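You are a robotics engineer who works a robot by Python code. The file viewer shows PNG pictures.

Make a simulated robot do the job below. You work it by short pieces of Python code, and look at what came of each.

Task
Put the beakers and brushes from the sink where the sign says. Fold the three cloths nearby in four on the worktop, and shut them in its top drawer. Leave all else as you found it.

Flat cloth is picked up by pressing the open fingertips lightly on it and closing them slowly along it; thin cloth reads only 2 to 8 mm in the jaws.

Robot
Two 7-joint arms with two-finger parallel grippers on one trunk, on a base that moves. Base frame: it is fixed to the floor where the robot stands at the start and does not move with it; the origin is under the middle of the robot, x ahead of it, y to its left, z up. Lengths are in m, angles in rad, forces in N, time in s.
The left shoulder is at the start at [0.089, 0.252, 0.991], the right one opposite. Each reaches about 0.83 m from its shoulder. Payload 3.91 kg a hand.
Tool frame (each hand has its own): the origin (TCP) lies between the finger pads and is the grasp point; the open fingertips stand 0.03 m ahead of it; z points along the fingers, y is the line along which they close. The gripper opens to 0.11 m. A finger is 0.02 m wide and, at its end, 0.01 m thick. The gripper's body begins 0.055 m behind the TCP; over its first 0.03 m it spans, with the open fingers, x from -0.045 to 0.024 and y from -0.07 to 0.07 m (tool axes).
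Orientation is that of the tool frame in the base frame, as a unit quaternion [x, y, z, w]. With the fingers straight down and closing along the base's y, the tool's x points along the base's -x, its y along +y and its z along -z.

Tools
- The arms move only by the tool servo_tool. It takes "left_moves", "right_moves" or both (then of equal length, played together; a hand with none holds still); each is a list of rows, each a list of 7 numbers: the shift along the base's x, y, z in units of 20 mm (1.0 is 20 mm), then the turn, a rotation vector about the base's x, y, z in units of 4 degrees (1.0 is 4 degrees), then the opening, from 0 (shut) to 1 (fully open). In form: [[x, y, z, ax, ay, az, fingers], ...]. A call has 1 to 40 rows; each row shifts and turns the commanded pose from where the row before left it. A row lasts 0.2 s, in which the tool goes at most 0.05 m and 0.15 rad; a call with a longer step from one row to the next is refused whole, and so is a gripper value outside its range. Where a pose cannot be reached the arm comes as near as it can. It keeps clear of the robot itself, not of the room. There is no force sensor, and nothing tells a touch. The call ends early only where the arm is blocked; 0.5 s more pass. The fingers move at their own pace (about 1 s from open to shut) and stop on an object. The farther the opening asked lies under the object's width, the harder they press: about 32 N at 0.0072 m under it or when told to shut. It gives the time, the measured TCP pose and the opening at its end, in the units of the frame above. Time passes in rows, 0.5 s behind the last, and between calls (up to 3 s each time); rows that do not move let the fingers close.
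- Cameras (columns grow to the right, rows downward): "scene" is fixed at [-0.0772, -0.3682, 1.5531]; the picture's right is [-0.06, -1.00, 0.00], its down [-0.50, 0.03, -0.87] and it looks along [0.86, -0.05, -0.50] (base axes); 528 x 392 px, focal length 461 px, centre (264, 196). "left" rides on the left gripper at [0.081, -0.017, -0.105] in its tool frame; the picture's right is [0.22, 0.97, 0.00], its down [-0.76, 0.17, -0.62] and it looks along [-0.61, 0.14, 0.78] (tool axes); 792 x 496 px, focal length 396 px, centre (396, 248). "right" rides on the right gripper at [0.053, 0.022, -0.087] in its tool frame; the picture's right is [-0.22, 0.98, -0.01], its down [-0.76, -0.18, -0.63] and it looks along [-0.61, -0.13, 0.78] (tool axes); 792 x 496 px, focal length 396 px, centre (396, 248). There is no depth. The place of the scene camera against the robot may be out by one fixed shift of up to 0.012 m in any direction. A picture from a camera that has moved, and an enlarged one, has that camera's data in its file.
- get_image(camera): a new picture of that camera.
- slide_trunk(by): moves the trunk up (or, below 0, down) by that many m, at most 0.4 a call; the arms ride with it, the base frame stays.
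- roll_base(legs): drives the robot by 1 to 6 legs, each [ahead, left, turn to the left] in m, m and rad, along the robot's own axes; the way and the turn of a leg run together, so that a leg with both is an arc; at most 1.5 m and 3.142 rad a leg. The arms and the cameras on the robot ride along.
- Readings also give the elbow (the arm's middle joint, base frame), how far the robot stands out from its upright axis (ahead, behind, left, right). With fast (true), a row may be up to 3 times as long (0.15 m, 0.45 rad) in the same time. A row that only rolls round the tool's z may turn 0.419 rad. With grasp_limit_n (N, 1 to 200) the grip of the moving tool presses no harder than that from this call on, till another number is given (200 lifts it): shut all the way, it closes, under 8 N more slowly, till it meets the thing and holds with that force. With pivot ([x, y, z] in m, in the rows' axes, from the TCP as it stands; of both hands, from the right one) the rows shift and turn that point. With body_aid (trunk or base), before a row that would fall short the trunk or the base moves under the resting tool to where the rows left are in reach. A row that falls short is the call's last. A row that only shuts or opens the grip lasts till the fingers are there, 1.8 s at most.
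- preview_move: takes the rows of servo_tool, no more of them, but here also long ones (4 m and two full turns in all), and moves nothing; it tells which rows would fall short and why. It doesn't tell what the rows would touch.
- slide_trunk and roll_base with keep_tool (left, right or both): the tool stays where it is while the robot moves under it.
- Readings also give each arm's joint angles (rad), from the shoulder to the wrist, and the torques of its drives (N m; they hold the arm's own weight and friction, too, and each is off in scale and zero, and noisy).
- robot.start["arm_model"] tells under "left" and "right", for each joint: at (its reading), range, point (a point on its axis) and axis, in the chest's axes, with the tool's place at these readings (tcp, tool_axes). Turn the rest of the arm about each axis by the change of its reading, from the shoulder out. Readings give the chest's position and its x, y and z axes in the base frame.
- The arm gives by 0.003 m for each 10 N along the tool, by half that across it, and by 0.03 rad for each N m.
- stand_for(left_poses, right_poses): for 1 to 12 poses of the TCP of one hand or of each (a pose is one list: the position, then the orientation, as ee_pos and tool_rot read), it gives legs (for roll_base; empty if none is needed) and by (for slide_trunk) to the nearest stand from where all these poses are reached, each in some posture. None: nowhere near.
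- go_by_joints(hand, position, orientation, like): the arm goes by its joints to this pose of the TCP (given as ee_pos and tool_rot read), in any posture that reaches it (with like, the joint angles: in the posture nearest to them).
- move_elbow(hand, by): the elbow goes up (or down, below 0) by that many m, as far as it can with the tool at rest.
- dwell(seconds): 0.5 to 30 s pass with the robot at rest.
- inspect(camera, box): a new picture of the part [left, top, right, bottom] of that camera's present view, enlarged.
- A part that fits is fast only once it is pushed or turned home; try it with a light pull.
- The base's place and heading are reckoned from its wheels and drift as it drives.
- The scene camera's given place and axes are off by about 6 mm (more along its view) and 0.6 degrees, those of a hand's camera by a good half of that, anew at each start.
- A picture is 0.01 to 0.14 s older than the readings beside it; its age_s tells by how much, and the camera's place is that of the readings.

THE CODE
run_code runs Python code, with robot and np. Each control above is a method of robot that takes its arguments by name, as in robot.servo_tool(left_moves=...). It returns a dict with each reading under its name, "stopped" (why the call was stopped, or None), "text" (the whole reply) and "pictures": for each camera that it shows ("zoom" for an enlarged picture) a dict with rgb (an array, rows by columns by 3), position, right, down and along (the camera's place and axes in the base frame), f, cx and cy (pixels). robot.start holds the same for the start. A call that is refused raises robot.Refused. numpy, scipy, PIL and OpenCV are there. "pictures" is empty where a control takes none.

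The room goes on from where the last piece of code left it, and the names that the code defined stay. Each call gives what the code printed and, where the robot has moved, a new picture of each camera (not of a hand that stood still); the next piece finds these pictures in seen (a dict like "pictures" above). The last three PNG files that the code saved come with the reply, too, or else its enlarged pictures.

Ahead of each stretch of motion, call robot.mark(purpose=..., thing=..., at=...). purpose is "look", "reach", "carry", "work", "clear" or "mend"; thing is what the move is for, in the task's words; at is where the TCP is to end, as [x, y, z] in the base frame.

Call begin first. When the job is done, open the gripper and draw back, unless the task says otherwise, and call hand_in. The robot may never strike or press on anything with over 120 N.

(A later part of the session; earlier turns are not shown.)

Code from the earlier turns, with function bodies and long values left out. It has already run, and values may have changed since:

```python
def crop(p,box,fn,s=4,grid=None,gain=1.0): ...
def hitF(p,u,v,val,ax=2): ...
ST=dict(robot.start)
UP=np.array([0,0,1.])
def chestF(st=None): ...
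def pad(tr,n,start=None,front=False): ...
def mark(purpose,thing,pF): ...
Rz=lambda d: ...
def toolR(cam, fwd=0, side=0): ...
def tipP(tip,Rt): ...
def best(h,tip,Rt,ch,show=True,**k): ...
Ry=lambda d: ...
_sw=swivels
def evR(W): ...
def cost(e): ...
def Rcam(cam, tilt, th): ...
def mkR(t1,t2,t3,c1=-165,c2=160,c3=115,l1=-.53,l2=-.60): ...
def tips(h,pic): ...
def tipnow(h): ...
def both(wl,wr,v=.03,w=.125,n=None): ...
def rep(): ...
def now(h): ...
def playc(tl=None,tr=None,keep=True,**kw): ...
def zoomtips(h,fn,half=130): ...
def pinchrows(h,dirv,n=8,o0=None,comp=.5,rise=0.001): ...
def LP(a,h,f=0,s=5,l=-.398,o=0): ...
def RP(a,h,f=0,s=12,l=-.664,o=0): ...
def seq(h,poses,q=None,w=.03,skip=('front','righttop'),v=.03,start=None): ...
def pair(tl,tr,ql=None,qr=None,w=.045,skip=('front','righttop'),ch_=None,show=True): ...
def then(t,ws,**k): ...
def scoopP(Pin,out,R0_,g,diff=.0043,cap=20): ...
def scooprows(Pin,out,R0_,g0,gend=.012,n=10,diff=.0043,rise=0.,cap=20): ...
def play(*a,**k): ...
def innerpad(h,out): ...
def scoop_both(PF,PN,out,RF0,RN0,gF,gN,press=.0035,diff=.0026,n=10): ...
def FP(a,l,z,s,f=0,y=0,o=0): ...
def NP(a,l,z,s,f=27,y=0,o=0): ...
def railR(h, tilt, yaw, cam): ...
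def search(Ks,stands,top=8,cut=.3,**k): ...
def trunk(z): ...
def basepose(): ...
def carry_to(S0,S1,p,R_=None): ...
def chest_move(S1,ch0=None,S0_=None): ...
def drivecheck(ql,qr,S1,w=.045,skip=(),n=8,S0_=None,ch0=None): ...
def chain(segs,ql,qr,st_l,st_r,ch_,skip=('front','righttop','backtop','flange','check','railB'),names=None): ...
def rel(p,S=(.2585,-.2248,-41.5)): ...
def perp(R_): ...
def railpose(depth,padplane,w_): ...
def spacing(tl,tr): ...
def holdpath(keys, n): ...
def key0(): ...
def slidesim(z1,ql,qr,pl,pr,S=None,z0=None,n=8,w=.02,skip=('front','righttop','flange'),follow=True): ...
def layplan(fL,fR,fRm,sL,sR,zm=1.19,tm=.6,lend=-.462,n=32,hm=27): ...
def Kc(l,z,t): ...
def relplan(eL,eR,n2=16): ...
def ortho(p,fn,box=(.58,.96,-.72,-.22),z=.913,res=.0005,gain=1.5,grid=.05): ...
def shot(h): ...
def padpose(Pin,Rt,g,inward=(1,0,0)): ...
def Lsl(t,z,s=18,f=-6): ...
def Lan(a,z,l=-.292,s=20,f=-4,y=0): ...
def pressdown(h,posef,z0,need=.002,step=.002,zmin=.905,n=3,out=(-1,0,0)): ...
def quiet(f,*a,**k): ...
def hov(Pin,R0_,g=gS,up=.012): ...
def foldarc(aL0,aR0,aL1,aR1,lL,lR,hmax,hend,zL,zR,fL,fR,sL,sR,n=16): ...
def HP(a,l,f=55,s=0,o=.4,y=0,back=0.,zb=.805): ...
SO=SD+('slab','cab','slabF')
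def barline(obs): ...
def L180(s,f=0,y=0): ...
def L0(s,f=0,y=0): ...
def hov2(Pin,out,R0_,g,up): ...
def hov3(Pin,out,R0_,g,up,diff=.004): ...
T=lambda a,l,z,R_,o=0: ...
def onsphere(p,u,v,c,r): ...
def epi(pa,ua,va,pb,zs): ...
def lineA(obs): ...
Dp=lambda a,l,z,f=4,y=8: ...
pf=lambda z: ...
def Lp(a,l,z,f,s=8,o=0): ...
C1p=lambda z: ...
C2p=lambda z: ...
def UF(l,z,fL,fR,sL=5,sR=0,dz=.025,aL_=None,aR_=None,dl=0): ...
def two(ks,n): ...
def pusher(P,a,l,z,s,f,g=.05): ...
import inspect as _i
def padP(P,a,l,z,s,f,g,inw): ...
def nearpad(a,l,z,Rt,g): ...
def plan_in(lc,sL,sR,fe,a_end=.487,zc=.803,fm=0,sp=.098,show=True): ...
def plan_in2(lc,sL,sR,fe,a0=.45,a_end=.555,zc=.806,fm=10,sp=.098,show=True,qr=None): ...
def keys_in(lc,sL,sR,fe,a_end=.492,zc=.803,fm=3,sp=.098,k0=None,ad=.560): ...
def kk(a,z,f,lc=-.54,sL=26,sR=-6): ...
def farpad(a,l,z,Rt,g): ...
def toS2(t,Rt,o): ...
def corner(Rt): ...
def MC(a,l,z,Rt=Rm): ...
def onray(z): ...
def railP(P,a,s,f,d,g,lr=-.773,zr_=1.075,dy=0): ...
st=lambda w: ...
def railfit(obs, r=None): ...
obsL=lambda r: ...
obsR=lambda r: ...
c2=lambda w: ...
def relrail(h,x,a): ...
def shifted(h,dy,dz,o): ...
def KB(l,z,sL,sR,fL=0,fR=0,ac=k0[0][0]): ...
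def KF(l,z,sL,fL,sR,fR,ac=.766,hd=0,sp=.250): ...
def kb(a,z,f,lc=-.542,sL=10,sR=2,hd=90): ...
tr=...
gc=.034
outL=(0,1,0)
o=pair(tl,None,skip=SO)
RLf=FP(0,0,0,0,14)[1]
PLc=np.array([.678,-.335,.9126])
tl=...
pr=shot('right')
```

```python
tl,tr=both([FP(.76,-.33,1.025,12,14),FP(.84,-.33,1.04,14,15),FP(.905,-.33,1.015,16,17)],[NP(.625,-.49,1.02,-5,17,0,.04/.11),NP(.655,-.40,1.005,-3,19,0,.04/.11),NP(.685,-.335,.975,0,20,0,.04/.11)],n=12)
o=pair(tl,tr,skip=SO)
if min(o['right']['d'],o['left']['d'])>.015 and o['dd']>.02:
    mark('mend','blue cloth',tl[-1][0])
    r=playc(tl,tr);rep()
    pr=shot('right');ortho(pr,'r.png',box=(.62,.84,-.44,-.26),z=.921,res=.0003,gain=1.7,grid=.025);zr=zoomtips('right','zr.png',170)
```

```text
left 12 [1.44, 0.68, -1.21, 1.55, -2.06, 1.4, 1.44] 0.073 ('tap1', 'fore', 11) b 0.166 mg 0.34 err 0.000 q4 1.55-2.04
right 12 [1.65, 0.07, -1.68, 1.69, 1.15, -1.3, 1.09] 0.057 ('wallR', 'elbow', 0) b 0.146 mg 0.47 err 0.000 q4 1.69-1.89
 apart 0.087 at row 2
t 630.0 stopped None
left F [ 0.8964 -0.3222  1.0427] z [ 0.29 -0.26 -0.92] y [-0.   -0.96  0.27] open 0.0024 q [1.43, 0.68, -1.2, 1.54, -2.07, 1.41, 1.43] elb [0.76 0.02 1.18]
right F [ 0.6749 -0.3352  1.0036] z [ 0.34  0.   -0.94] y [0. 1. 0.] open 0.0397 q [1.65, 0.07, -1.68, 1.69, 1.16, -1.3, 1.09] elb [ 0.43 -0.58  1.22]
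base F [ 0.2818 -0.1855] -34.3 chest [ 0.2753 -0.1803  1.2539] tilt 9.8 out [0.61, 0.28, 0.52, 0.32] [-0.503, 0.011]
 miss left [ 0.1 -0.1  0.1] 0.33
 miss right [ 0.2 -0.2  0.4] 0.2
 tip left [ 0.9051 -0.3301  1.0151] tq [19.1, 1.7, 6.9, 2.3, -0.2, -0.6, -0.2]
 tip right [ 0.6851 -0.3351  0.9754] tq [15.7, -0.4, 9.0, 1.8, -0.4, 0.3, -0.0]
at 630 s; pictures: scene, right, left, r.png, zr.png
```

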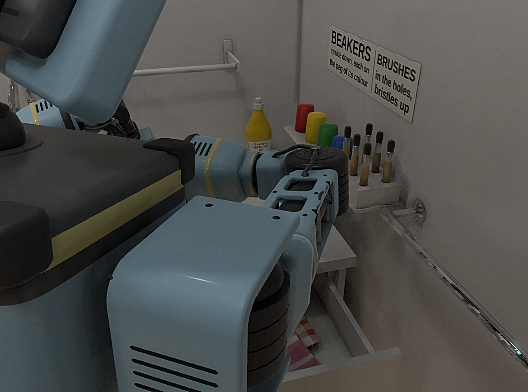

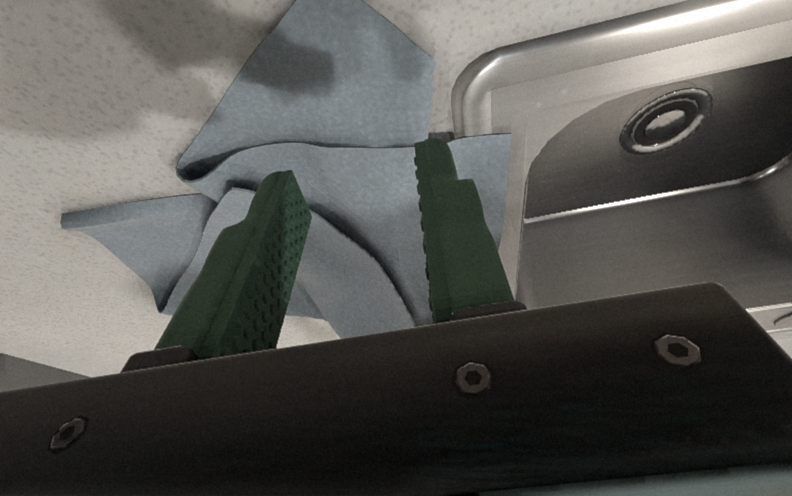

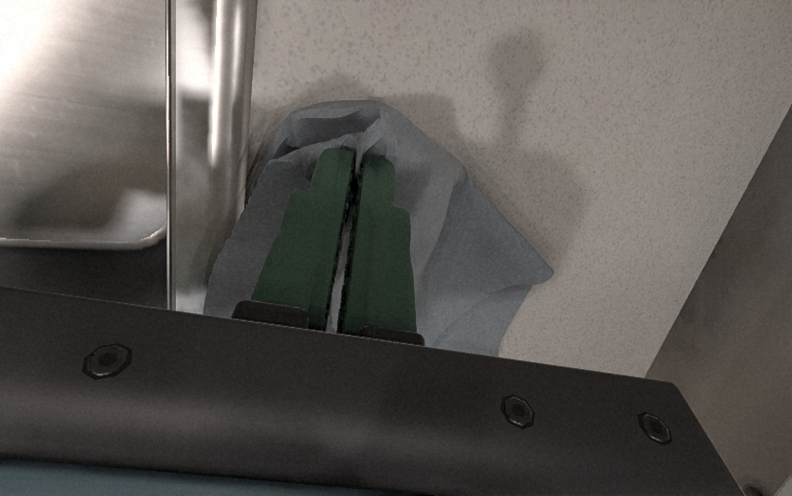

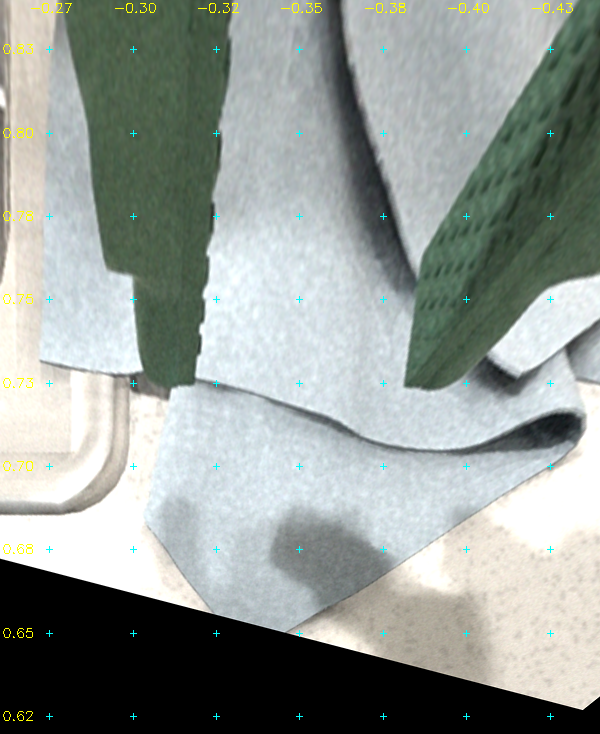

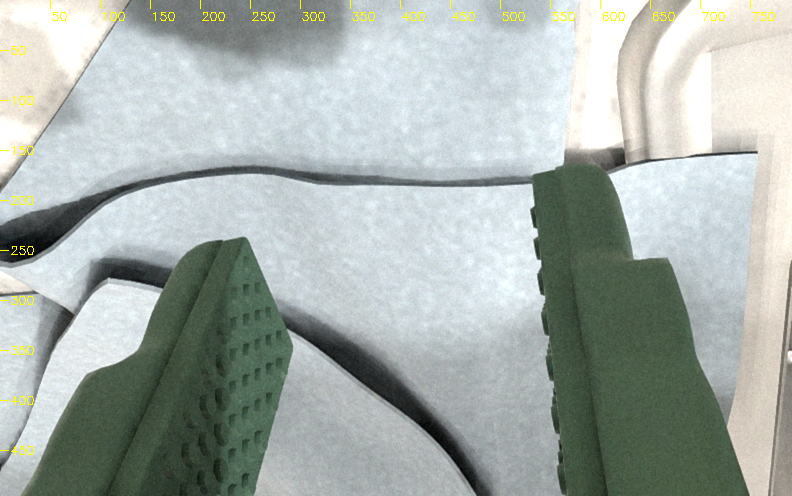

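```python
print('U1',hitF(pr,513,134,.922),'U edge',hitF(pr,435,58,.917),hitF(pr,362,0,.917),hitF(pr,296,0,.917),hitF(pr,176,165,.917))
RRu=NP(0,0,0,0,8,-58)[1];outR=np.array([-.85,-.52,0]);PRu=np.array([.672,-.338,.918])
tl,tr=both([FP(.905,-.365,.985,12,19),FP(.90,-.39,.945,8,21)],[NP(.668,-.343,.965,0,14,-30,.034/.11),hov3(PRu,outR,RRu,.034,.03,.0015)],n=7)
o=pair(tl,tr,skip=SO)
def KH(l,z,sL,fL,sR,fR,ac=.772,sp_=.272,camL=180): return (np.array([ac,l,z]),0,sp_,(NP if camL==180 else FP)(0,0,0,sL,fL)[1],NP(0,0,0,sR,fR)[1])
chn=chestF()
for nm,k in(('top',KH(-.325,1.39,55,10,-45,15)),('top',KH(-.325,1.39,55,15,-20,40)),('top',KH(-.325,1.39,45,25,0,50)),('mid',KH(-.57,1.16,36,28,15,22)),('end',KH(-.335,.93,34,18,28,27))):
    print(nm);d=np.array([k[2]/2,0,0])
    best('left',k[0]+d,k[3],chn,skip=SO,w=.01);best('right',k[0]-d,k[4],chn,skip=SO,w=.01)
    o_=_sw('right',tipP(k[0]-d,k[4]),k[4],chn,skip=SO,w=.01)
    if o_:print('     any',o_[0]['q'].round(2),round(o_[0]['sc'],2),round(o_[0]['b'],3))
```

```text
U1 [ 0.7319 -0.271   0.922 ] U edge [ 0.6863 -0.3023  0.917 ] [ 0.6579 -0.3244  0.917 ] [ 0.6522 -0.3463  0.917 ] [ 0.7084 -0.4347  0.917 ]
left 7 [1.41, 0.42, -1.33, 1.27, -2.23, 1.39, 1.46] 0.078 ('tap1', 'fore', 0) b 0.183 mg 0.59 err 0.000 q4 1.27-1.52
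right 7 [1.54, 0.01, -1.61, 1.56, 1.22, -1.55, 1.98] 0.099 ('dL', 'hand', 6) b 0.140 mg 0.40 err 0.000 q4 1.56-1.68
 apart 0.062 at row 6
top
    left [0.908, -0.325, 1.39] sc 1.20 mg 0.70 d 0.156 b 0.227 ('tap2', 'fore') [1.94, 0.79, -1.03, 1.36, -1.43, 1.31, -1.81] [0.76, 0.06, 1.32]
    right [0.636, -0.325, 1.39] sc 1.20 mg 0.36 d 0.159 b 0.134 ('wallR', 'elbow') [1.86, 0.1, -0.74, 1.43, 1.89, -1.64, 1.04] [0.41, -0.6, 1.31]
     any [ 1.86  0.1  -0.74  1.43  1.89 -1.64  1.04] 1.2 0.134
top
    left [0.908, -0.325, 1.39] sc 1.20 mg 0.75 d 0.164 b 0.230 ('tap2', 'fore') [1.96, 0.82, -1.07, 1.44, -1.51, 1.26, -1.72] [0.76, 0.07, 1.32]
    right [0.636, -0.325, 1.39] sc 1.20 mg 0.47 d 0.145 b 0.074 ('wallR', 'elbow') [2.08, 0.21, -0.97, 1.75, 1.56, -1.54, 1.18] [0.38, -0.61, 1.37]
     any [ 2.08  0.21 -0.97  1.75  1.56 -1.54  1.18] 1.2 0.074
top
    left [0.908, -0.325, 1.39] sc 1.20 mg 0.62 d 0.186 b 0.218 ('tap2', 'fore') [2.07, 0.76, -1.17, 1.47, -1.69, 1.39, -1.61] [0.75, 0.05, 1.34]
    right [0.636, -0.325, 1.39] sc 0.58 mg 0.22 d 0.175 b 0.023 ('wallR', 'elbow') [2.05, 0.09, -0.93, 1.86, 1.24, -1.78, 1.09] [0.4, -0.58, 1.37]
     any [ 2.05  0.09 -0.93  1.86  1.24 -1.78  1.09] 0.58 0.023
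mid
    left [0.908, -0.57, 1.16] sc 1.20 mg 0.52 d 0.151 b 0.139 ('railB', 'hand') [1.83, 0.12, -1.51, 0.88, -1.98, 1.02, -1.52] [0.71, -0.16, 1.28]
    right [0.636, -0.57, 1.16] sc 1.02 mg 0.30 d 0.065 b 0.177 ('wallR', 'elbow') [1.78, 0.54, -1.29, 1.85, 1.24, -1.7, 0.58] [0.31, -0.69, 1.27]
     any [ 1.88  0.56 -1.41  1.85  1.3  -1.61  0.61] 1.2 0.175
end
    left [0.908, -0.335, 0.93] sc 1.20 mg 0.78 d 0.061 b 0.238 ('tap1', 'fore') [1.46, 0.83, -1.6, 1.59, -2.08, 0.73, -1.49] [0.76, 0.07, 1.18]
    right [0.636, -0.335, 0.93] sc 0.15 mg 0.05 d 0.025 b 0.021 ('dfront', 'elbow') [0.69, -0.14, -1.18, 1.81, -0.24, -1.96, 0.35] [0.33, -0.43, 0.97]
     any [ 1.55 -0.1  -1.87  1.81  0.75 -1.71  1.28] 0.99 0.087
at 630 s; pictures: none, as the robot has not moved
```

```python
tl,tr=both([FP(.905,-.365,.985,12,19),FP(.90,-.39,.945,8,21)],[NP(.668,-.343,.965,0,14,-30,.034/.11),hov3(PRu,outR,RRu,.034,.028,.0015)],n=7)
mark('reach','blue cloth near corner',tr[-1][0])
r=playc(tl,tr);rep()
pr=shot('right');ortho(pr,'r.png',box=(.61,.79,-.42,-.24),z=.918,res=.00025,gain=1.7,grid=.025)
```

```text
Traceback (most recent call last):
  File "code373", line 3, in <module>
    r=playc(tl,tr);rep()
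  File "code158", line 5, in playc
    r=play(tl,tr,**kw)
  File "code172", line 12, in play
    return _play0(*a,**k)
  File "code88", line 8, in play
    r=upd(robot.servo_tool(**{k:v[i:i+40] for k,v in a.items()},**kw),show and i+40>=n)
          ~~~~~~~~~~~~~~~~^^^^^^^^^^^^^^^^^^^^^^^^^^^^^^^^^^^^^^^^^^^
Refused: row 2 steps farther than a row can; nothing moved
at 630 s; pictures: scene
```

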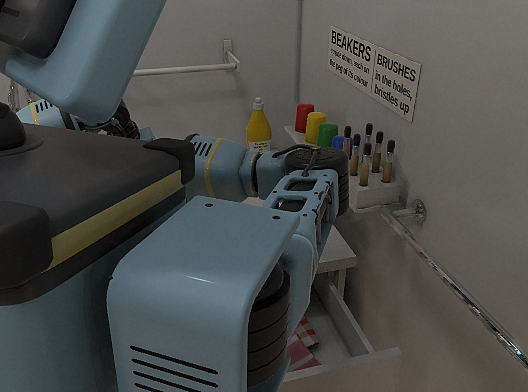

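```python
tl,tr=both([FP(.905,-.365,.985,12,19),FP(.90,-.39,.945,8,21)],[NP(.668,-.343,.965,0,14,-30,.034/.11),hov3(PRu,outR,RRu,.034,.028,.0015)]);print(len(tl))
r=playc(tl,tr);rep()
pr=shot('right');ortho(pr,'r.png',box=(.61,.79,-.42,-.24),z=.918,res=.00025,gain=1.7,grid=.025)
```

```text
10
t 632.5 stopped None
left F [ 0.8891 -0.3863  0.9725] z [ 0.36 -0.13 -0.92] y [-0.   -0.99  0.14] open 0.0024 q [1.41, 0.42, -1.32, 1.27, -2.23, 1.39, 1.46] elb [ 0.74 -0.06  1.15]
right F [ 0.6546 -0.3453  0.9756] z [ 0.11 -0.09 -0.99] y [0.85 0.53 0.04] open 0.0344 q [1.54, 0.01, -1.61, 1.56, 1.23, -1.54, 1.98] elb [ 0.43 -0.56  1.18]
base F [ 0.2818 -0.1854] -34.3 chest [ 0.2752 -0.1801  1.2539] tilt 9.8 out [0.64, 0.28, 0.44, 0.31] [-0.503, 0.011]
 miss left [-0.1 -0.2 -0.2] 0.34
 miss right [ 0.3 -1.4  0.6] 0.28
 tip left [ 0.8998 -0.3904  0.9448] tq [20.8, -0.1, 6.2, 2.7, -0.2, -0.5, -0.4]
 tip right [ 0.6578 -0.3481  0.9459] tq [15.9, -1.8, 8.8, 2.3, -0.2, 0.0, -0.1]
at 633 s; pictures: scene, right, left, r.png
```

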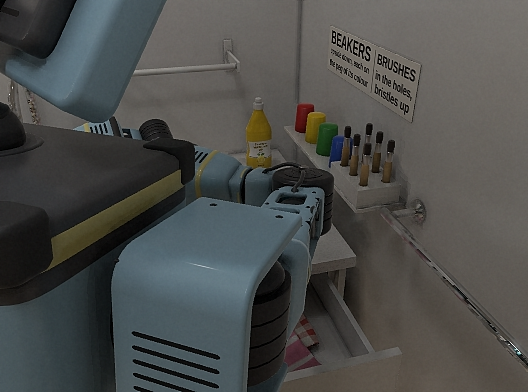

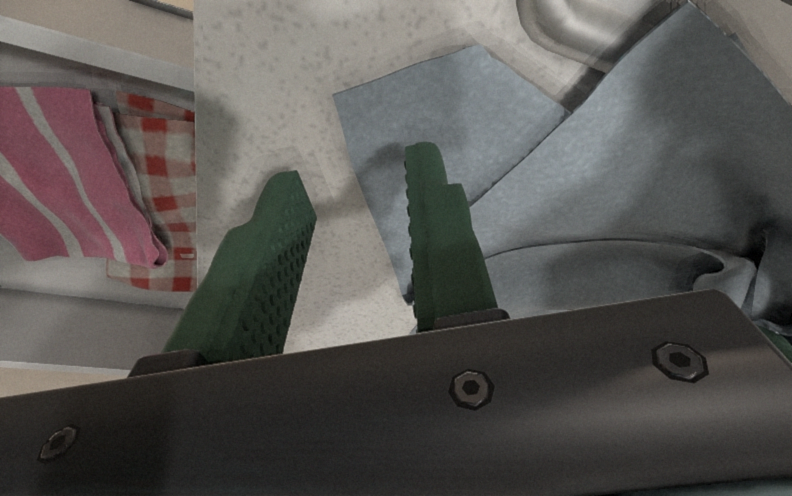

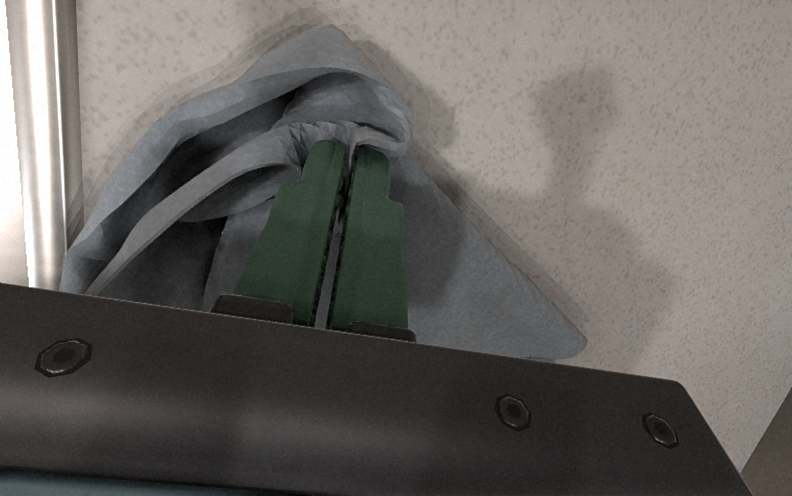

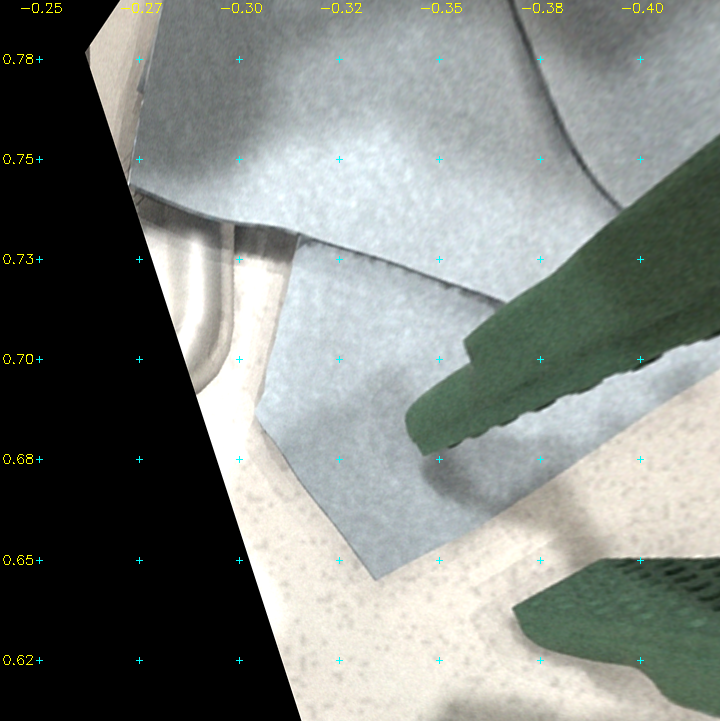

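```python
gu=.034;RLu=toolR(-90,0,10);PLu=np.array([.764,-.288,.9175])
tr=then([now('right')],[hov3(PRu,outR,RRu,gu,.008,.0015),hov3(PRu,outR,RRu,gu,-.0025,.0015)],n=4)+scooprows(PRu-UP*.0027,outR,RRu,gu,gend=.008,n=8,diff=.0015,rise=.0005)
tl=then([now('left')],[FP(.90,-.39,.946,8,21,0,.25)],n=2);tl+=then(tl,[FP(.895,-.38,.99,9,19,0,.28),T(.86,-.32,1.02,toolR(-45,10,12),.3),T(.81,-.285,1.0,toolR(-85,0,12),gu/.11)],n=13)
tr=pad(tr,len(tl));o=pair(tl,tr,skip=SO)
if o['dd']>.015:
    mark('work','blue cloth near corner',tr[-1][0])
    r=playc(tl,tr);rep();zr=zoomtips('right','zr.png',150)
    pl=shot('left');ortho(pl,'l.png',box=(.68,.86,-.40,-.22),z=.917,res=.00025,gain=1.7,grid=.025)
```

```text
left 15 [1.46, 0.81, -1.29, 1.75, -1.73, 1.47, 0.02] 0.078 ('tap1', 'fore', 11) b 0.183 mg 0.50 err 0.000 q4 1.27-1.75
right 15 [1.48, 0.02, -1.64, 1.55, 1.13, -1.43, 1.99] 0.067 ('dL', 'hand', 3) b 0.139 mg 0.40 err 0.000 q4 1.52-1.55
 apart 0.065 at row 14
t 636.6 stopped None
left F [ 0.81   -0.279   1.0297] z [ 0.   -0.21 -0.98] y [-1.   -0.08  0.01] open 0.0333 q [1.46, 0.81, -1.3, 1.75, -1.74, 1.46, 0.01] elb [0.76 0.06 1.19]
right F [ 0.6618 -0.34    0.9485] z [ 0.18 -0.05 -0.98] y [0.84 0.53 0.12] open 0.0026 q [1.48, 0.02, -1.63, 1.56, 1.13, -1.45, 1.99] elb [ 0.43 -0.56  1.16]
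base F [ 0.2818 -0.1855] -34.3 chest [ 0.2743 -0.1803  1.2539] tilt 9.8 out [0.56, 0.28, 0.55, 0.31] [-0.503, 0.011]
 miss left [ 0.  -0.2  0.4] 0.35
 miss right [-1.4 -1.6  3.7] 0.2
 tip left [ 0.8101 -0.2852  1.0004] tq [17.1, 1.7, 7.7, 1.3, 0.1, -0.6, -0.4]
 tip right [ 0.6671 -0.3417  0.919 ] tq [13.8, -3.2, 7.4, 2.1, -0.5, 1.3, 0.0]
at 637 s; pictures: scene, right, left, zr.png, l.png
```

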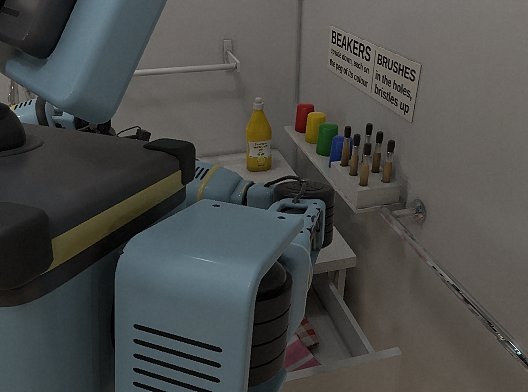

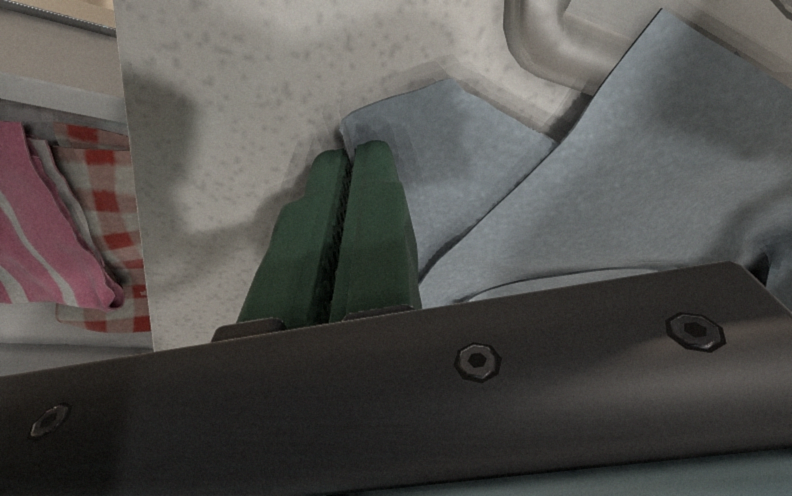

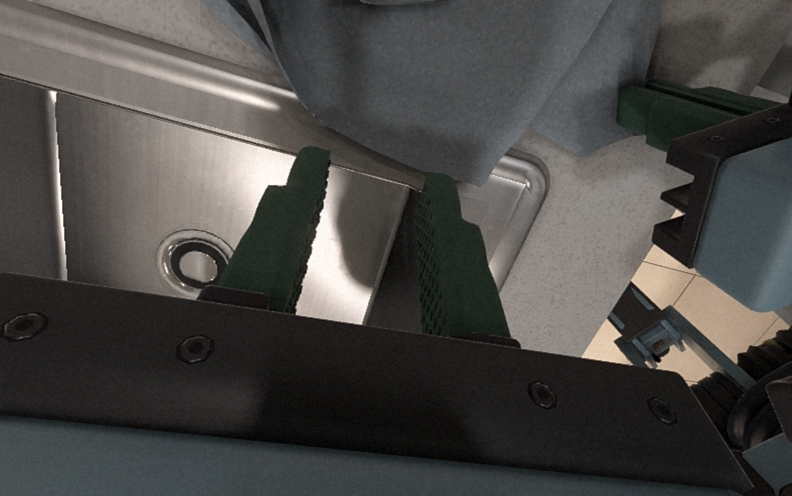

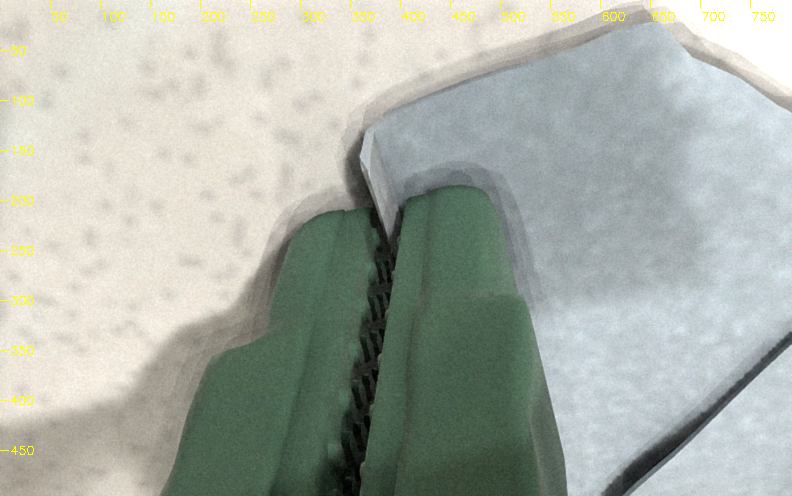

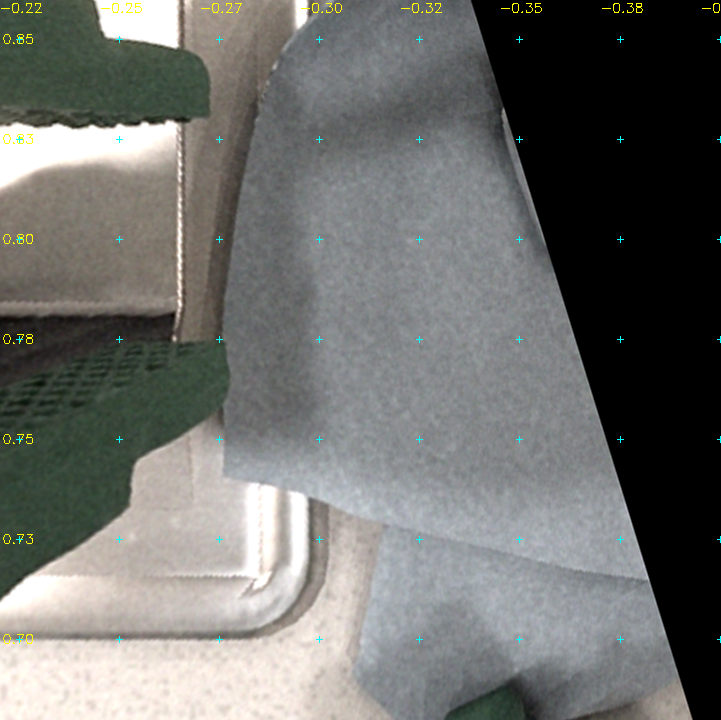

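```python
RLu=toolR(-90,0,3);PLu=np.array([.763,-.291,.9165])
tl,tr=both([T(.775,-.288,.975,toolR(-88,2,6),gu/.11),hov3(PLu,(-1,0,0),RLu,gu,.016,.0015)],[NP(.660,-.346,.938,0,14,-52),NP(.630,-.385,.955,-4,20,-25)])
o=pair(tl,tr,skip=SO)
if o['dd']>.01:
    mark('reach','blue cloth far corner',tl[-1][0])
    r=playc(tl,tr);rep()
    pl=shot('left');ortho(pl,'l.png',box=(.68,.82,-.38,-.22),z=.917,res=.0002,gain=1.9,grid=.025)
```

```text
left 7 [1.4, 0.7, -1.43, 1.84, -1.89, 1.51, 0.15] 0.085 ('tap1', 'fore', 0) b 0.212 mg 0.48 err 0.000 q4 1.76-1.84
right 7 [1.61, 0.23, -1.7, 1.89, 1.07, -1.39, 1.58] 0.076 ('dL', 'hand', 0) b 0.137 mg 0.36 err 0.000 q4 1.54-1.89
 apart 0.028 at row 3
t 639.2 stopped None
left F [ 0.7448 -0.289   0.9621] z [ 0.04 -0.06 -1.  ] y [-1.    0.01 -0.04] open 0.0333 q [1.4, 0.7, -1.43, 1.84, -1.89, 1.52, 0.14] elb [0.76 0.03 1.16]
right F [ 0.6206 -0.3837  0.9843] z [ 0.31 -0.08 -0.95] y [0.42 0.9  0.06] open 0.0026 q [1.62, 0.23, -1.72, 1.9, 1.08, -1.38, 1.58] elb [ 0.39 -0.62  1.21]
base F [ 0.2818 -0.1855] -34.3 chest [ 0.2752 -0.1801  1.2542] tilt 9.8 out [0.51, 0.28, 0.51, 0.36] [-0.503, 0.011]
 miss left [0.  0.4 0.3] 0.48
 miss right [-0.1 -1.1  0.9] 0.09
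 tip left [ 0.746  -0.2907  0.9322] tq [17.3, 1.2, 7.1, 2.2, 0.2, -0.3, -0.5]
 tip right [ 0.6299 -0.3861  0.9559] tq [15.2, -1.4, 8.6, 2.0, -0.4, 0.1, 0.0]
at 639 s; pictures: scene, right, left, l.png
```

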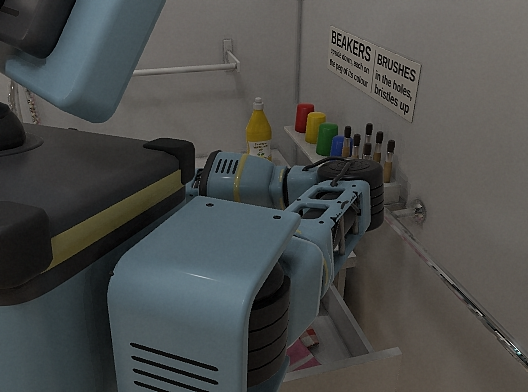

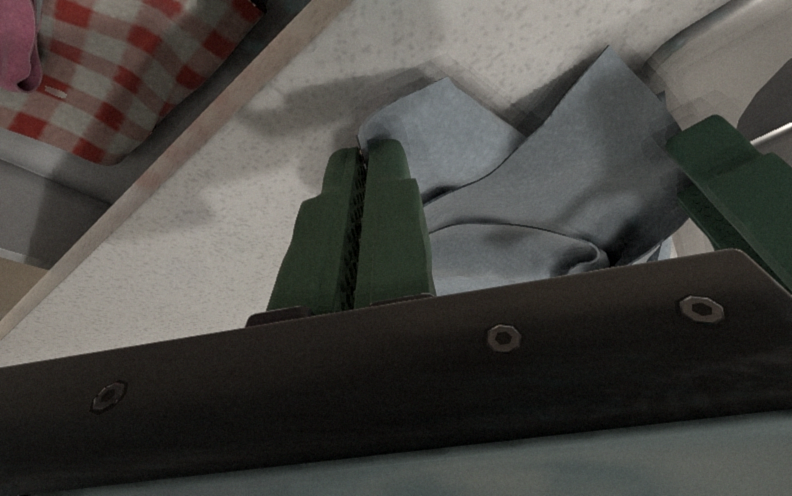

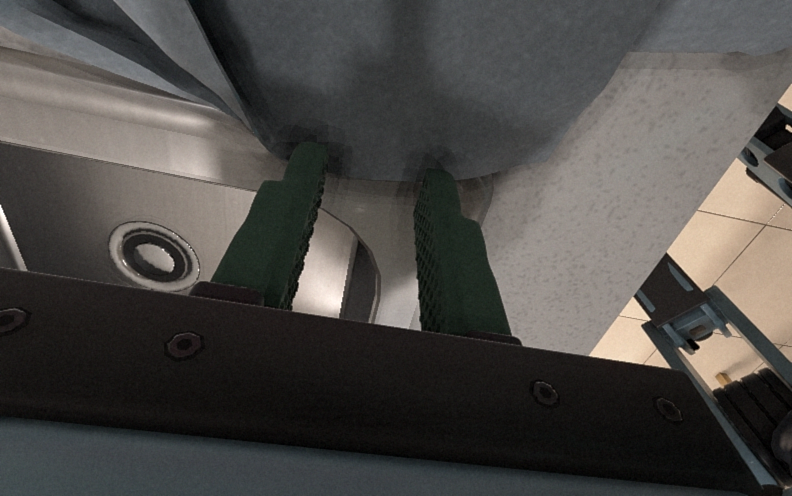

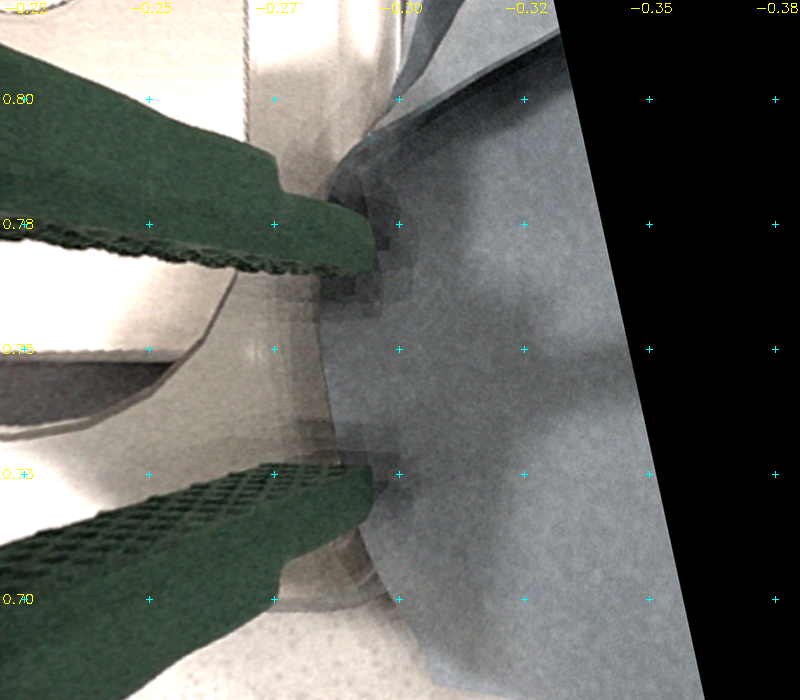

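```python
pr=shot('right');print([hitF(pr,u,v,.919) for u,v in((608,45),(565,97),(520,142),(640,78),(668,108))],[hitF(pl,u,v,.913) for u,v in((545,160),(590,100),(500,172))])
RLu=toolR(-90,0,24);PLu=np.array([.707,-.327,.9128])
for sR,fR in((-22,28),(-30,30)):
    tl,tr=both([T(.725,-.302,.942,toolR(-90,1,16),gu/.11),hov3(PLu,(-1,0,0),RLu,gu,.016,.0015)],[NP(.630,-.386,.955,sR,fR,-12)])
    o=pair(tl,tr,skip=SO)
    pair(then(tl,[hov3(PLu,(-1,0,0),RLu,gu,0,.0015)],n=2),[tr[-1]],o['left']['q'],o['right']['q'],skip=SO)
```

```text
[array([ 0.6734, -0.3034,  0.919 ]), array([ 0.6847, -0.3233,  0.919 ]), array([ 0.6941, -0.3474,  0.919 ]), array([ 0.698 , -0.2963,  0.919 ]), array([ 0.7244, -0.2889,  0.919 ])] [array([ 0.6819, -0.3057,  0.913 ]), array([ 0.6758, -0.3304,  0.913 ]), array([ 0.6972, -0.2971,  0.913 ])]
left 5 [1.24, 0.78, -1.38, 2.08, -2.12, 1.2, 0.31] 0.096 ('dL', 'hand', 4) b 0.167 mg 0.43 err 0.000 q4 1.87-2.08
right 5 [1.52, 0.47, -1.67, 2.0, 1.02, -1.0, 1.36] 0.065 ('railR', 'elbow', 4) b 0.157 mg 0.51 err 0.000 q4 1.92-2.00
 apart 0.054 at row 0
left 2 [1.22, 0.78, -1.4, 2.06, -2.15, 1.18, 0.3] 0.083 ('dL', 'hand', 1) b 0.168 mg 0.44 err 0.000 q4 2.06-2.07
right 2 [1.52, 0.47, -1.67, 2.0, 1.02, -1.0, 1.36] 0.065 ('railR', 'elbow', 0) b 0.161 mg 0.51 err 0.000 q4 2.00-2.00
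 apart 0.057 at row 0
left 6 [1.24, 0.78, -1.38, 2.08, -2.12, 1.2, 0.31] 0.096 ('dL', 'hand', 5) b 0.167 mg 0.43 err 0.000 q4 1.86-2.08
right 6 [1.47, 0.53, -1.64, 2.0, 1.05, -0.87, 1.33] 0.049 ('railR', 'elbow', 5) b 0.157 mg 0.51 err 0.000 q4 1.92-2.00
 apart 0.054 at row 0
left 2 [1.22, 0.78, -1.4, 2.06, -2.15, 1.18, 0.3] 0.083 ('dL', 'hand', 1) b 0.168 mg 0.44 err 0.000 q4 2.06-2.07
right 2 [1.47, 0.53, -1.64, 2.0, 1.05, -0.87, 1.33] 0.049 ('railR', 'elbow', 0) b 0.164 mg 0.51 err 0.000 q4 2.00-2.00
 apart 0.058 at row 0
at 639 s; pictures: none, as the robot has not moved
```

```python
PLu=np.array([.705,-.325,.9128])
tl,tr=both([T(.725,-.302,.942,toolR(-90,1,16),gu/.11),hov3(PLu,(-1,0,0),RLu,gu,.022,.0015)],[NP(.630,-.386,.955,-22,28,-12)])
r=playc(tl,tr);rep()
pl=shot('left');ortho(pl,'l.png',box=(.63,.76,-.40,-.26),z=.913,res=.0002,gain=1.9,grid=.025)
pr=shot('right');ortho(pr,'r.png',box=(.63,.76,-.40,-.26),z=.919,res=.0002,gain=1.7,grid=.025)
```

```text
t 640.6 stopped None
left F [ 0.6865 -0.3124  0.962 ] z [ 0.04 -0.41 -0.91] y [-1.    0.   -0.04] open 0.0333 q [1.27, 0.79, -1.39, 2.1, -2.11, 1.21, 0.32] elb [0.74 0.07 1.14]
right F [ 0.6164 -0.3938  0.9813] z [ 0.46  0.24 -0.85] y [0.21 0.91 0.37] open 0.0026 q [1.52, 0.47, -1.66, 2.01, 1.02, -1.01, 1.36] elb [ 0.33 -0.67  1.18]
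base F [ 0.2818 -0.1854] -34.3 chest [ 0.2757 -0.1804  1.2536] tilt 10.0 out [0.45, 0.28, 0.54, 0.44] [-0.503, 0.011]
 miss left [-0.5  0.4  0.5] 0.36
 miss right [ 0.2 -0.5  0.6] 0.17
 tip left [ 0.6876 -0.3247  0.9347] tq [14.8, 2.0, 7.1, 3.3, 0.1, -0.8, -0.4]
 tip right [ 0.6303 -0.3865  0.9557] tq [14.8, -1.0, 8.7, 2.7, -0.4, 0.4, 0.0]
at 641 s; pictures: scene, right, left, l.png, r.png
```

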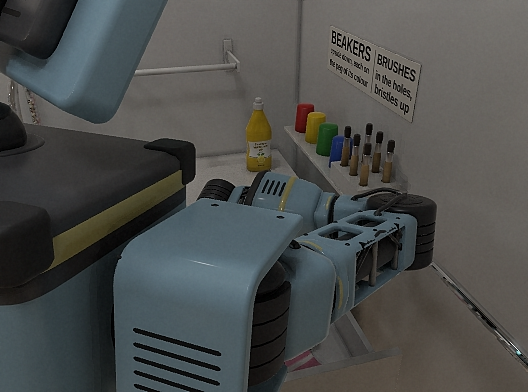

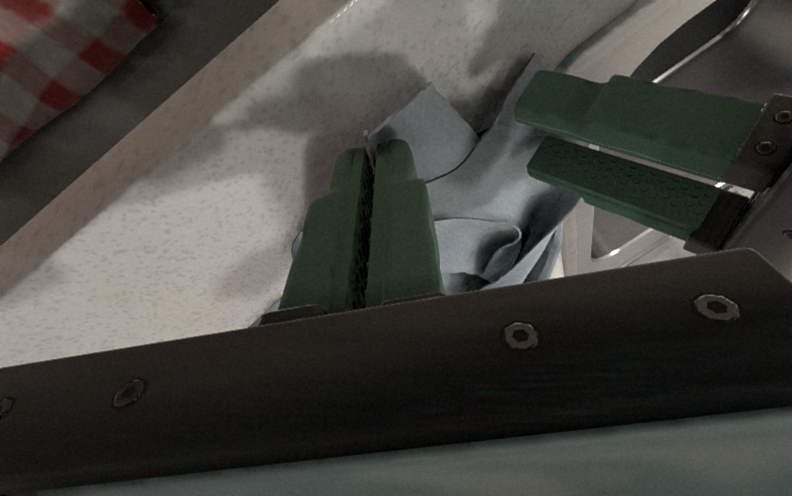

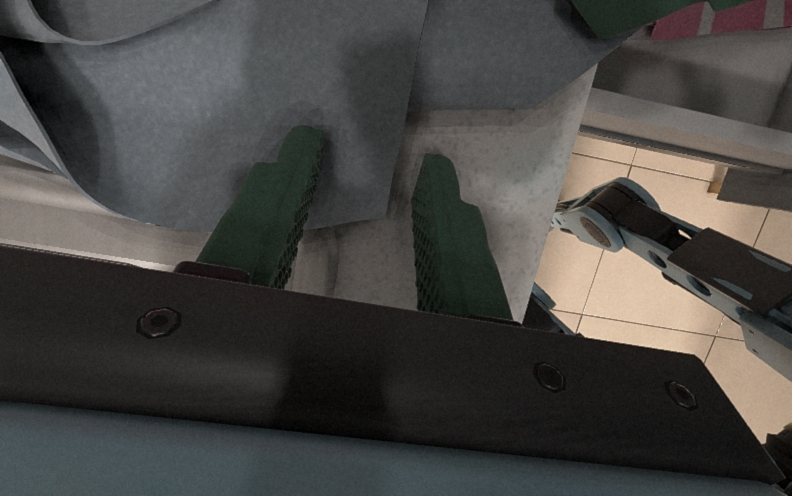

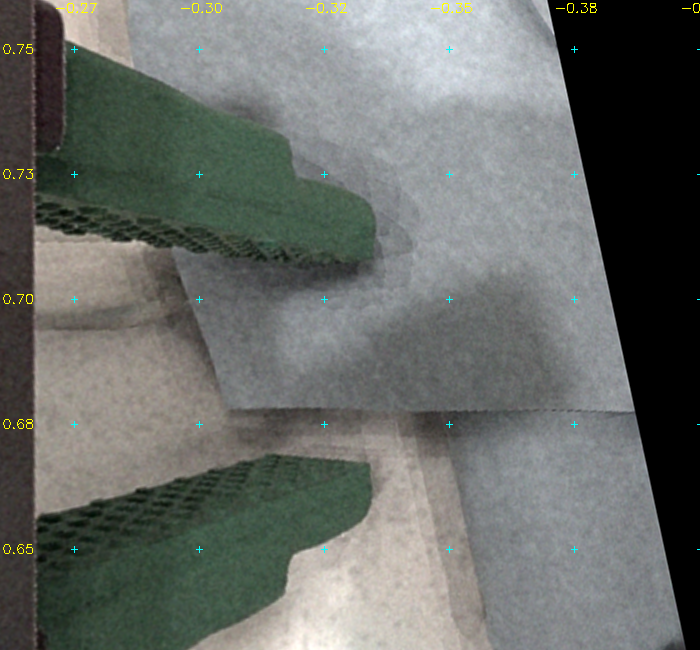

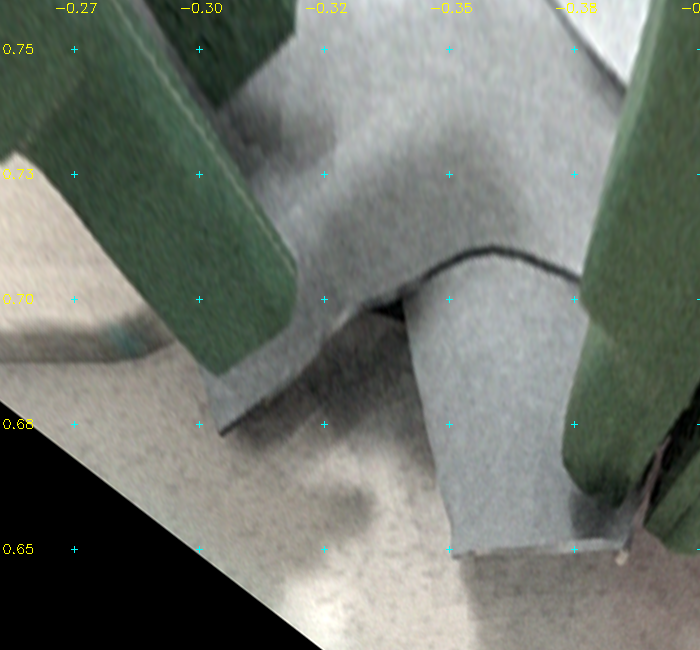

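```python
PLu=np.array([.701,-.322,.9128])
tl=then([now('left')],[hov3(PLu,(-1,0,0),RLu,gu,.006,.0015),hov3(PLu,(-1,0,0),RLu,gu,-.0025,.0015)],n=4)+scooprows(PLu-UP*.0027,(-1,0,0),RLu,gu,gend=.008,n=8,diff=.0015,rise=.0005)
mark('work','blue cloth far corner',tl[-1][0])
r=playc(tl,None);rep();zl=zoomtips('left','zl.png',150)
# plan: spread the corners, rise till the cloth hangs
RLe=NP(0,0,0,0,0)[1]
wl=[T(.715,-.315,.945,toolR(-92,8,22)),T(.78,-.315,1.01,Rz(-35)@toolR(-90,4,16)),T(.85,-.32,1.12,NP(0,0,0,32,10)[1]),NP(.885,-.325,1.26,45,14),NP(.895,-.325,1.385,55,15)]
wr=[NP(.630,-.386,.965,-22,28,-10),NP(.628,-.375,1.02,-20,28,-3),NP(.632,-.345,1.12,-22,28),NP(.634,-.328,1.26,-28,28),NP(.634,-.325,1.385,-33,28)]
tl,tr=both(wl,wr,v=.035);o=pair(tl,tr,skip=SO);print(spacing(tl,tr))
```

```text
t 644.0 stopped None
left F [ 0.6933 -0.3104  0.9397] z [ 0.11 -0.41 -0.9 ] y [-0.99  0.   -0.13] open 0.0019 q [1.23, 0.79, -1.42, 2.1, -2.25, 1.2, 0.33] elb [0.74 0.07 1.13]
right F [ 0.6161 -0.394   0.981 ] z [ 0.46  0.24 -0.86] y [0.21 0.91 0.37] open 0.0026 q [1.52, 0.47, -1.66, 2.0, 1.02, -1.01, 1.36] elb [ 0.33 -0.67  1.18]
base F [ 0.2818 -0.1855] -34.3 chest [ 0.2754 -0.1805  1.2536] tilt 9.9 out [0.45, 0.28, 0.53, 0.44] [-0.503, 0.011]
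 miss left [-0.3 -0.6  2.4] 0.43
 tip left [ 0.6967 -0.3228  0.9126] tq [12.5, 2.0, 5.6, 3.3, 0.1, -0.1, -0.3]
 tip right [ 0.6299 -0.3868  0.9553] tq [15.0, -0.7, 8.7, 2.8, -0.3, 0.5, -0.0]
left 24 [1.92, 0.83, -1.01, 1.51, -1.55, 1.28, -1.67] 0.080 ('tap1', 'fore', 8) b 0.163 mg 0.41 err 0.000 q4 1.51-2.11
right 24 [2.12, 0.29, -1.1, 1.62, 1.92, -1.36, 1.08] 0.065 ('railR', 'elbow', 0) b 0.117 mg 0.44 err 0.000 q4 1.62-2.08
 apart 0.066 at row 0
(np.float64(0.108), np.float64(0.261))
at 644 s; pictures: scene, left, zl.png
```

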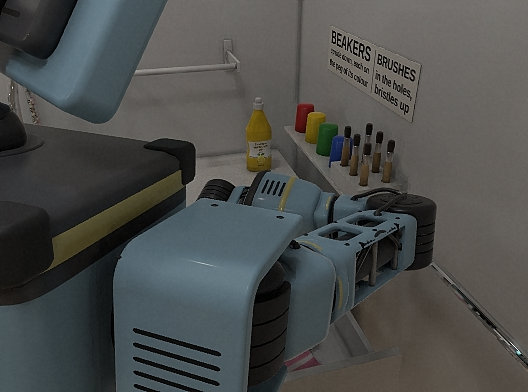

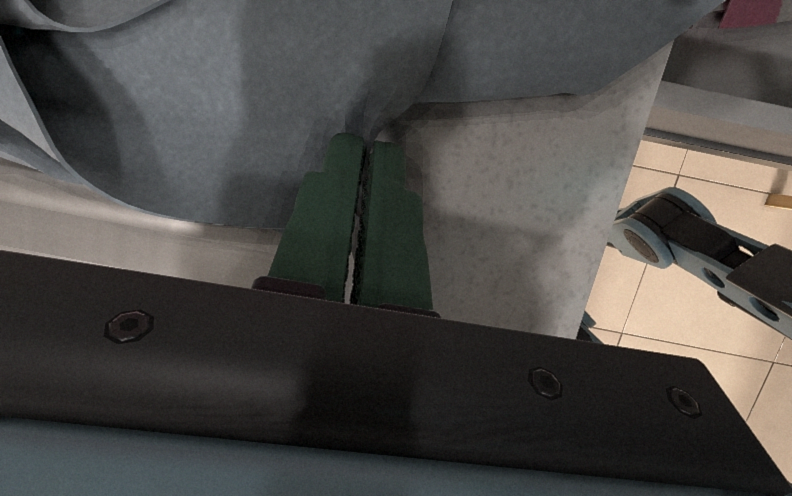

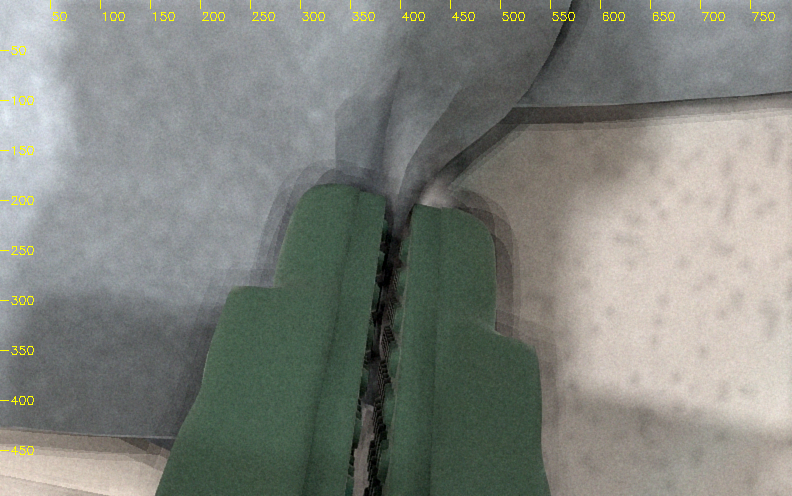

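```python
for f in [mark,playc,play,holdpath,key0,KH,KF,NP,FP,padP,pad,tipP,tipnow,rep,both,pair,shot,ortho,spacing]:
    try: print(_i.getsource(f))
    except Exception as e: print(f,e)
print(len(tl),len(tr))
rep()
```

```text
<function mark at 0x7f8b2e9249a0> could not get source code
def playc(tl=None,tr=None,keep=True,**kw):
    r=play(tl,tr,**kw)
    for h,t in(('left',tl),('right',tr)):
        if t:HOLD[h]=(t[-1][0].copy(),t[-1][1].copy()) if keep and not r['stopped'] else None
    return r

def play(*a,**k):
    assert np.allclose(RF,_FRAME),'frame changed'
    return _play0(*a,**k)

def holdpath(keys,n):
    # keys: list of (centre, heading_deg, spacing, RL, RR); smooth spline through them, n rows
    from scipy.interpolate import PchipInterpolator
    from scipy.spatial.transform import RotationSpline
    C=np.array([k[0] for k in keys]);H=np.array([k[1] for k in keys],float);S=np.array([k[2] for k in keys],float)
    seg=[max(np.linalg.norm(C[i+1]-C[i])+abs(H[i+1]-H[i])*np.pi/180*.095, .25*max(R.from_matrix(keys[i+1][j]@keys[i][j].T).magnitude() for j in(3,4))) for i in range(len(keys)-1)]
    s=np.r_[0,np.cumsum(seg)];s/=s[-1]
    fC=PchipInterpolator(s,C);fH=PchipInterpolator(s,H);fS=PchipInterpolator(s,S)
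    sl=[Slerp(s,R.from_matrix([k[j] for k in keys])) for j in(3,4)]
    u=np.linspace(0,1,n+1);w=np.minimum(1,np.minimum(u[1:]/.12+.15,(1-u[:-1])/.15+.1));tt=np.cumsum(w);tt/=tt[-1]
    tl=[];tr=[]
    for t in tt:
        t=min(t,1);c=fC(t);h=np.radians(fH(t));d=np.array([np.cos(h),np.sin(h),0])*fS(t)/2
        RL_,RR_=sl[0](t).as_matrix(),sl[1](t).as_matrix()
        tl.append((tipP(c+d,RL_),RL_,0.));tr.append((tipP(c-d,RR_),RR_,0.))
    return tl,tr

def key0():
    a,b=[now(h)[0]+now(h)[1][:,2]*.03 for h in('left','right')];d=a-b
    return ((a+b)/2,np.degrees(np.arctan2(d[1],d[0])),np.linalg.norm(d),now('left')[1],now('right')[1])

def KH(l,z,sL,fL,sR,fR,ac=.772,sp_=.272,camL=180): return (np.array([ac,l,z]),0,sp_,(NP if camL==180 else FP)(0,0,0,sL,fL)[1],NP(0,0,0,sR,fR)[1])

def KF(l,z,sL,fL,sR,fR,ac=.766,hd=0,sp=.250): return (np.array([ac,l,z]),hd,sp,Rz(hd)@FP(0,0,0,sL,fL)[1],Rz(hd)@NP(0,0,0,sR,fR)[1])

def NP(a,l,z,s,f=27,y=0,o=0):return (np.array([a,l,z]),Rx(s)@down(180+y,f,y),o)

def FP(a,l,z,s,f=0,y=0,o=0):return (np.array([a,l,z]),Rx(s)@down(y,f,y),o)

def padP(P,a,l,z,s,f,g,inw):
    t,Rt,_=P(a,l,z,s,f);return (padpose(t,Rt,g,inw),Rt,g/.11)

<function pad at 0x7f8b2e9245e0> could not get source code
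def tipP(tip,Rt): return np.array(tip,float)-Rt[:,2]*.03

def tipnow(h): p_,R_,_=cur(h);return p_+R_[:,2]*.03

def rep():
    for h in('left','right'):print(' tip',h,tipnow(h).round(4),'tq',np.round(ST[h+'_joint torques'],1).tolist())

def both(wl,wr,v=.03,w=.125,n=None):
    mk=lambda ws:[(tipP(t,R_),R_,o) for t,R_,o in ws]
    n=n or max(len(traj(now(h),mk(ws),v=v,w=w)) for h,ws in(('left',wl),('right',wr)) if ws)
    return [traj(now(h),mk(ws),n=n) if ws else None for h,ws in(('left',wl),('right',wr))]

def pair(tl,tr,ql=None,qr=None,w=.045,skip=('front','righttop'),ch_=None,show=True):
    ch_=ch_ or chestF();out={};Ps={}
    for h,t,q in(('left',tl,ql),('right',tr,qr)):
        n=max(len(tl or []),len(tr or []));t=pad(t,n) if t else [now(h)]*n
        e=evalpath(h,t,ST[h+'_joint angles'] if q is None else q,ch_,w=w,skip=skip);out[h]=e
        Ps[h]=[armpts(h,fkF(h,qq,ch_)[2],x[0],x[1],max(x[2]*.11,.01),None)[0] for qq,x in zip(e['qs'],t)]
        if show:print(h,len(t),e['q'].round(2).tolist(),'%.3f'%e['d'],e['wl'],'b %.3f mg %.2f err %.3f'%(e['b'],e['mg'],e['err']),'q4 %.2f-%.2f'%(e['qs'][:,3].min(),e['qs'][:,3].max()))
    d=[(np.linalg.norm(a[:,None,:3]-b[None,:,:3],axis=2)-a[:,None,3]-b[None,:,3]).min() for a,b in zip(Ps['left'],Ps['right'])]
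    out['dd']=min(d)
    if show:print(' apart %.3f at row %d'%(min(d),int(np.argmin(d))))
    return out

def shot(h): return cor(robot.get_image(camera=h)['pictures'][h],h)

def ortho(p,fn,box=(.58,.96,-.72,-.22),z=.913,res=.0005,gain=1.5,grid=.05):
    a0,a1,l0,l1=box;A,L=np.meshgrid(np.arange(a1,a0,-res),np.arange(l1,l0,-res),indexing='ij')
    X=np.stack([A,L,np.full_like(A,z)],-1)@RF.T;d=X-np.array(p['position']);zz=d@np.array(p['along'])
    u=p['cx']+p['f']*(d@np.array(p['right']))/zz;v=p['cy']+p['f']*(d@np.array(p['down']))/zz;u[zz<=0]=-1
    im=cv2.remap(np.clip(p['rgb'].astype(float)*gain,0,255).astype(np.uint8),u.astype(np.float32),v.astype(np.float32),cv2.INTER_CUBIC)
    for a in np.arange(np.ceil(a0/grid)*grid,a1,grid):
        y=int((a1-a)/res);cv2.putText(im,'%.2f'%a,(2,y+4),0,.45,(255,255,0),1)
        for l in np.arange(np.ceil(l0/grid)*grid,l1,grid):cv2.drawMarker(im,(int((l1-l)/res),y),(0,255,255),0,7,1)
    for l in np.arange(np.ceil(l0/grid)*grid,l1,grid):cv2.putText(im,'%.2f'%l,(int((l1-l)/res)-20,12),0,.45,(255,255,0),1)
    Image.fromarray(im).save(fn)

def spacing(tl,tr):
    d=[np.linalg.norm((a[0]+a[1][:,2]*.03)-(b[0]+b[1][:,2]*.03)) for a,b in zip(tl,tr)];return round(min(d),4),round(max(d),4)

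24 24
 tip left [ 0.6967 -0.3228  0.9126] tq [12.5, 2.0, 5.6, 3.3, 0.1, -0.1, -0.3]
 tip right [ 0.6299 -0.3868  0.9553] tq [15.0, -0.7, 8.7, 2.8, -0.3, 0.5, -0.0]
at 644 s; pictures: none, as the robot has not moved
```

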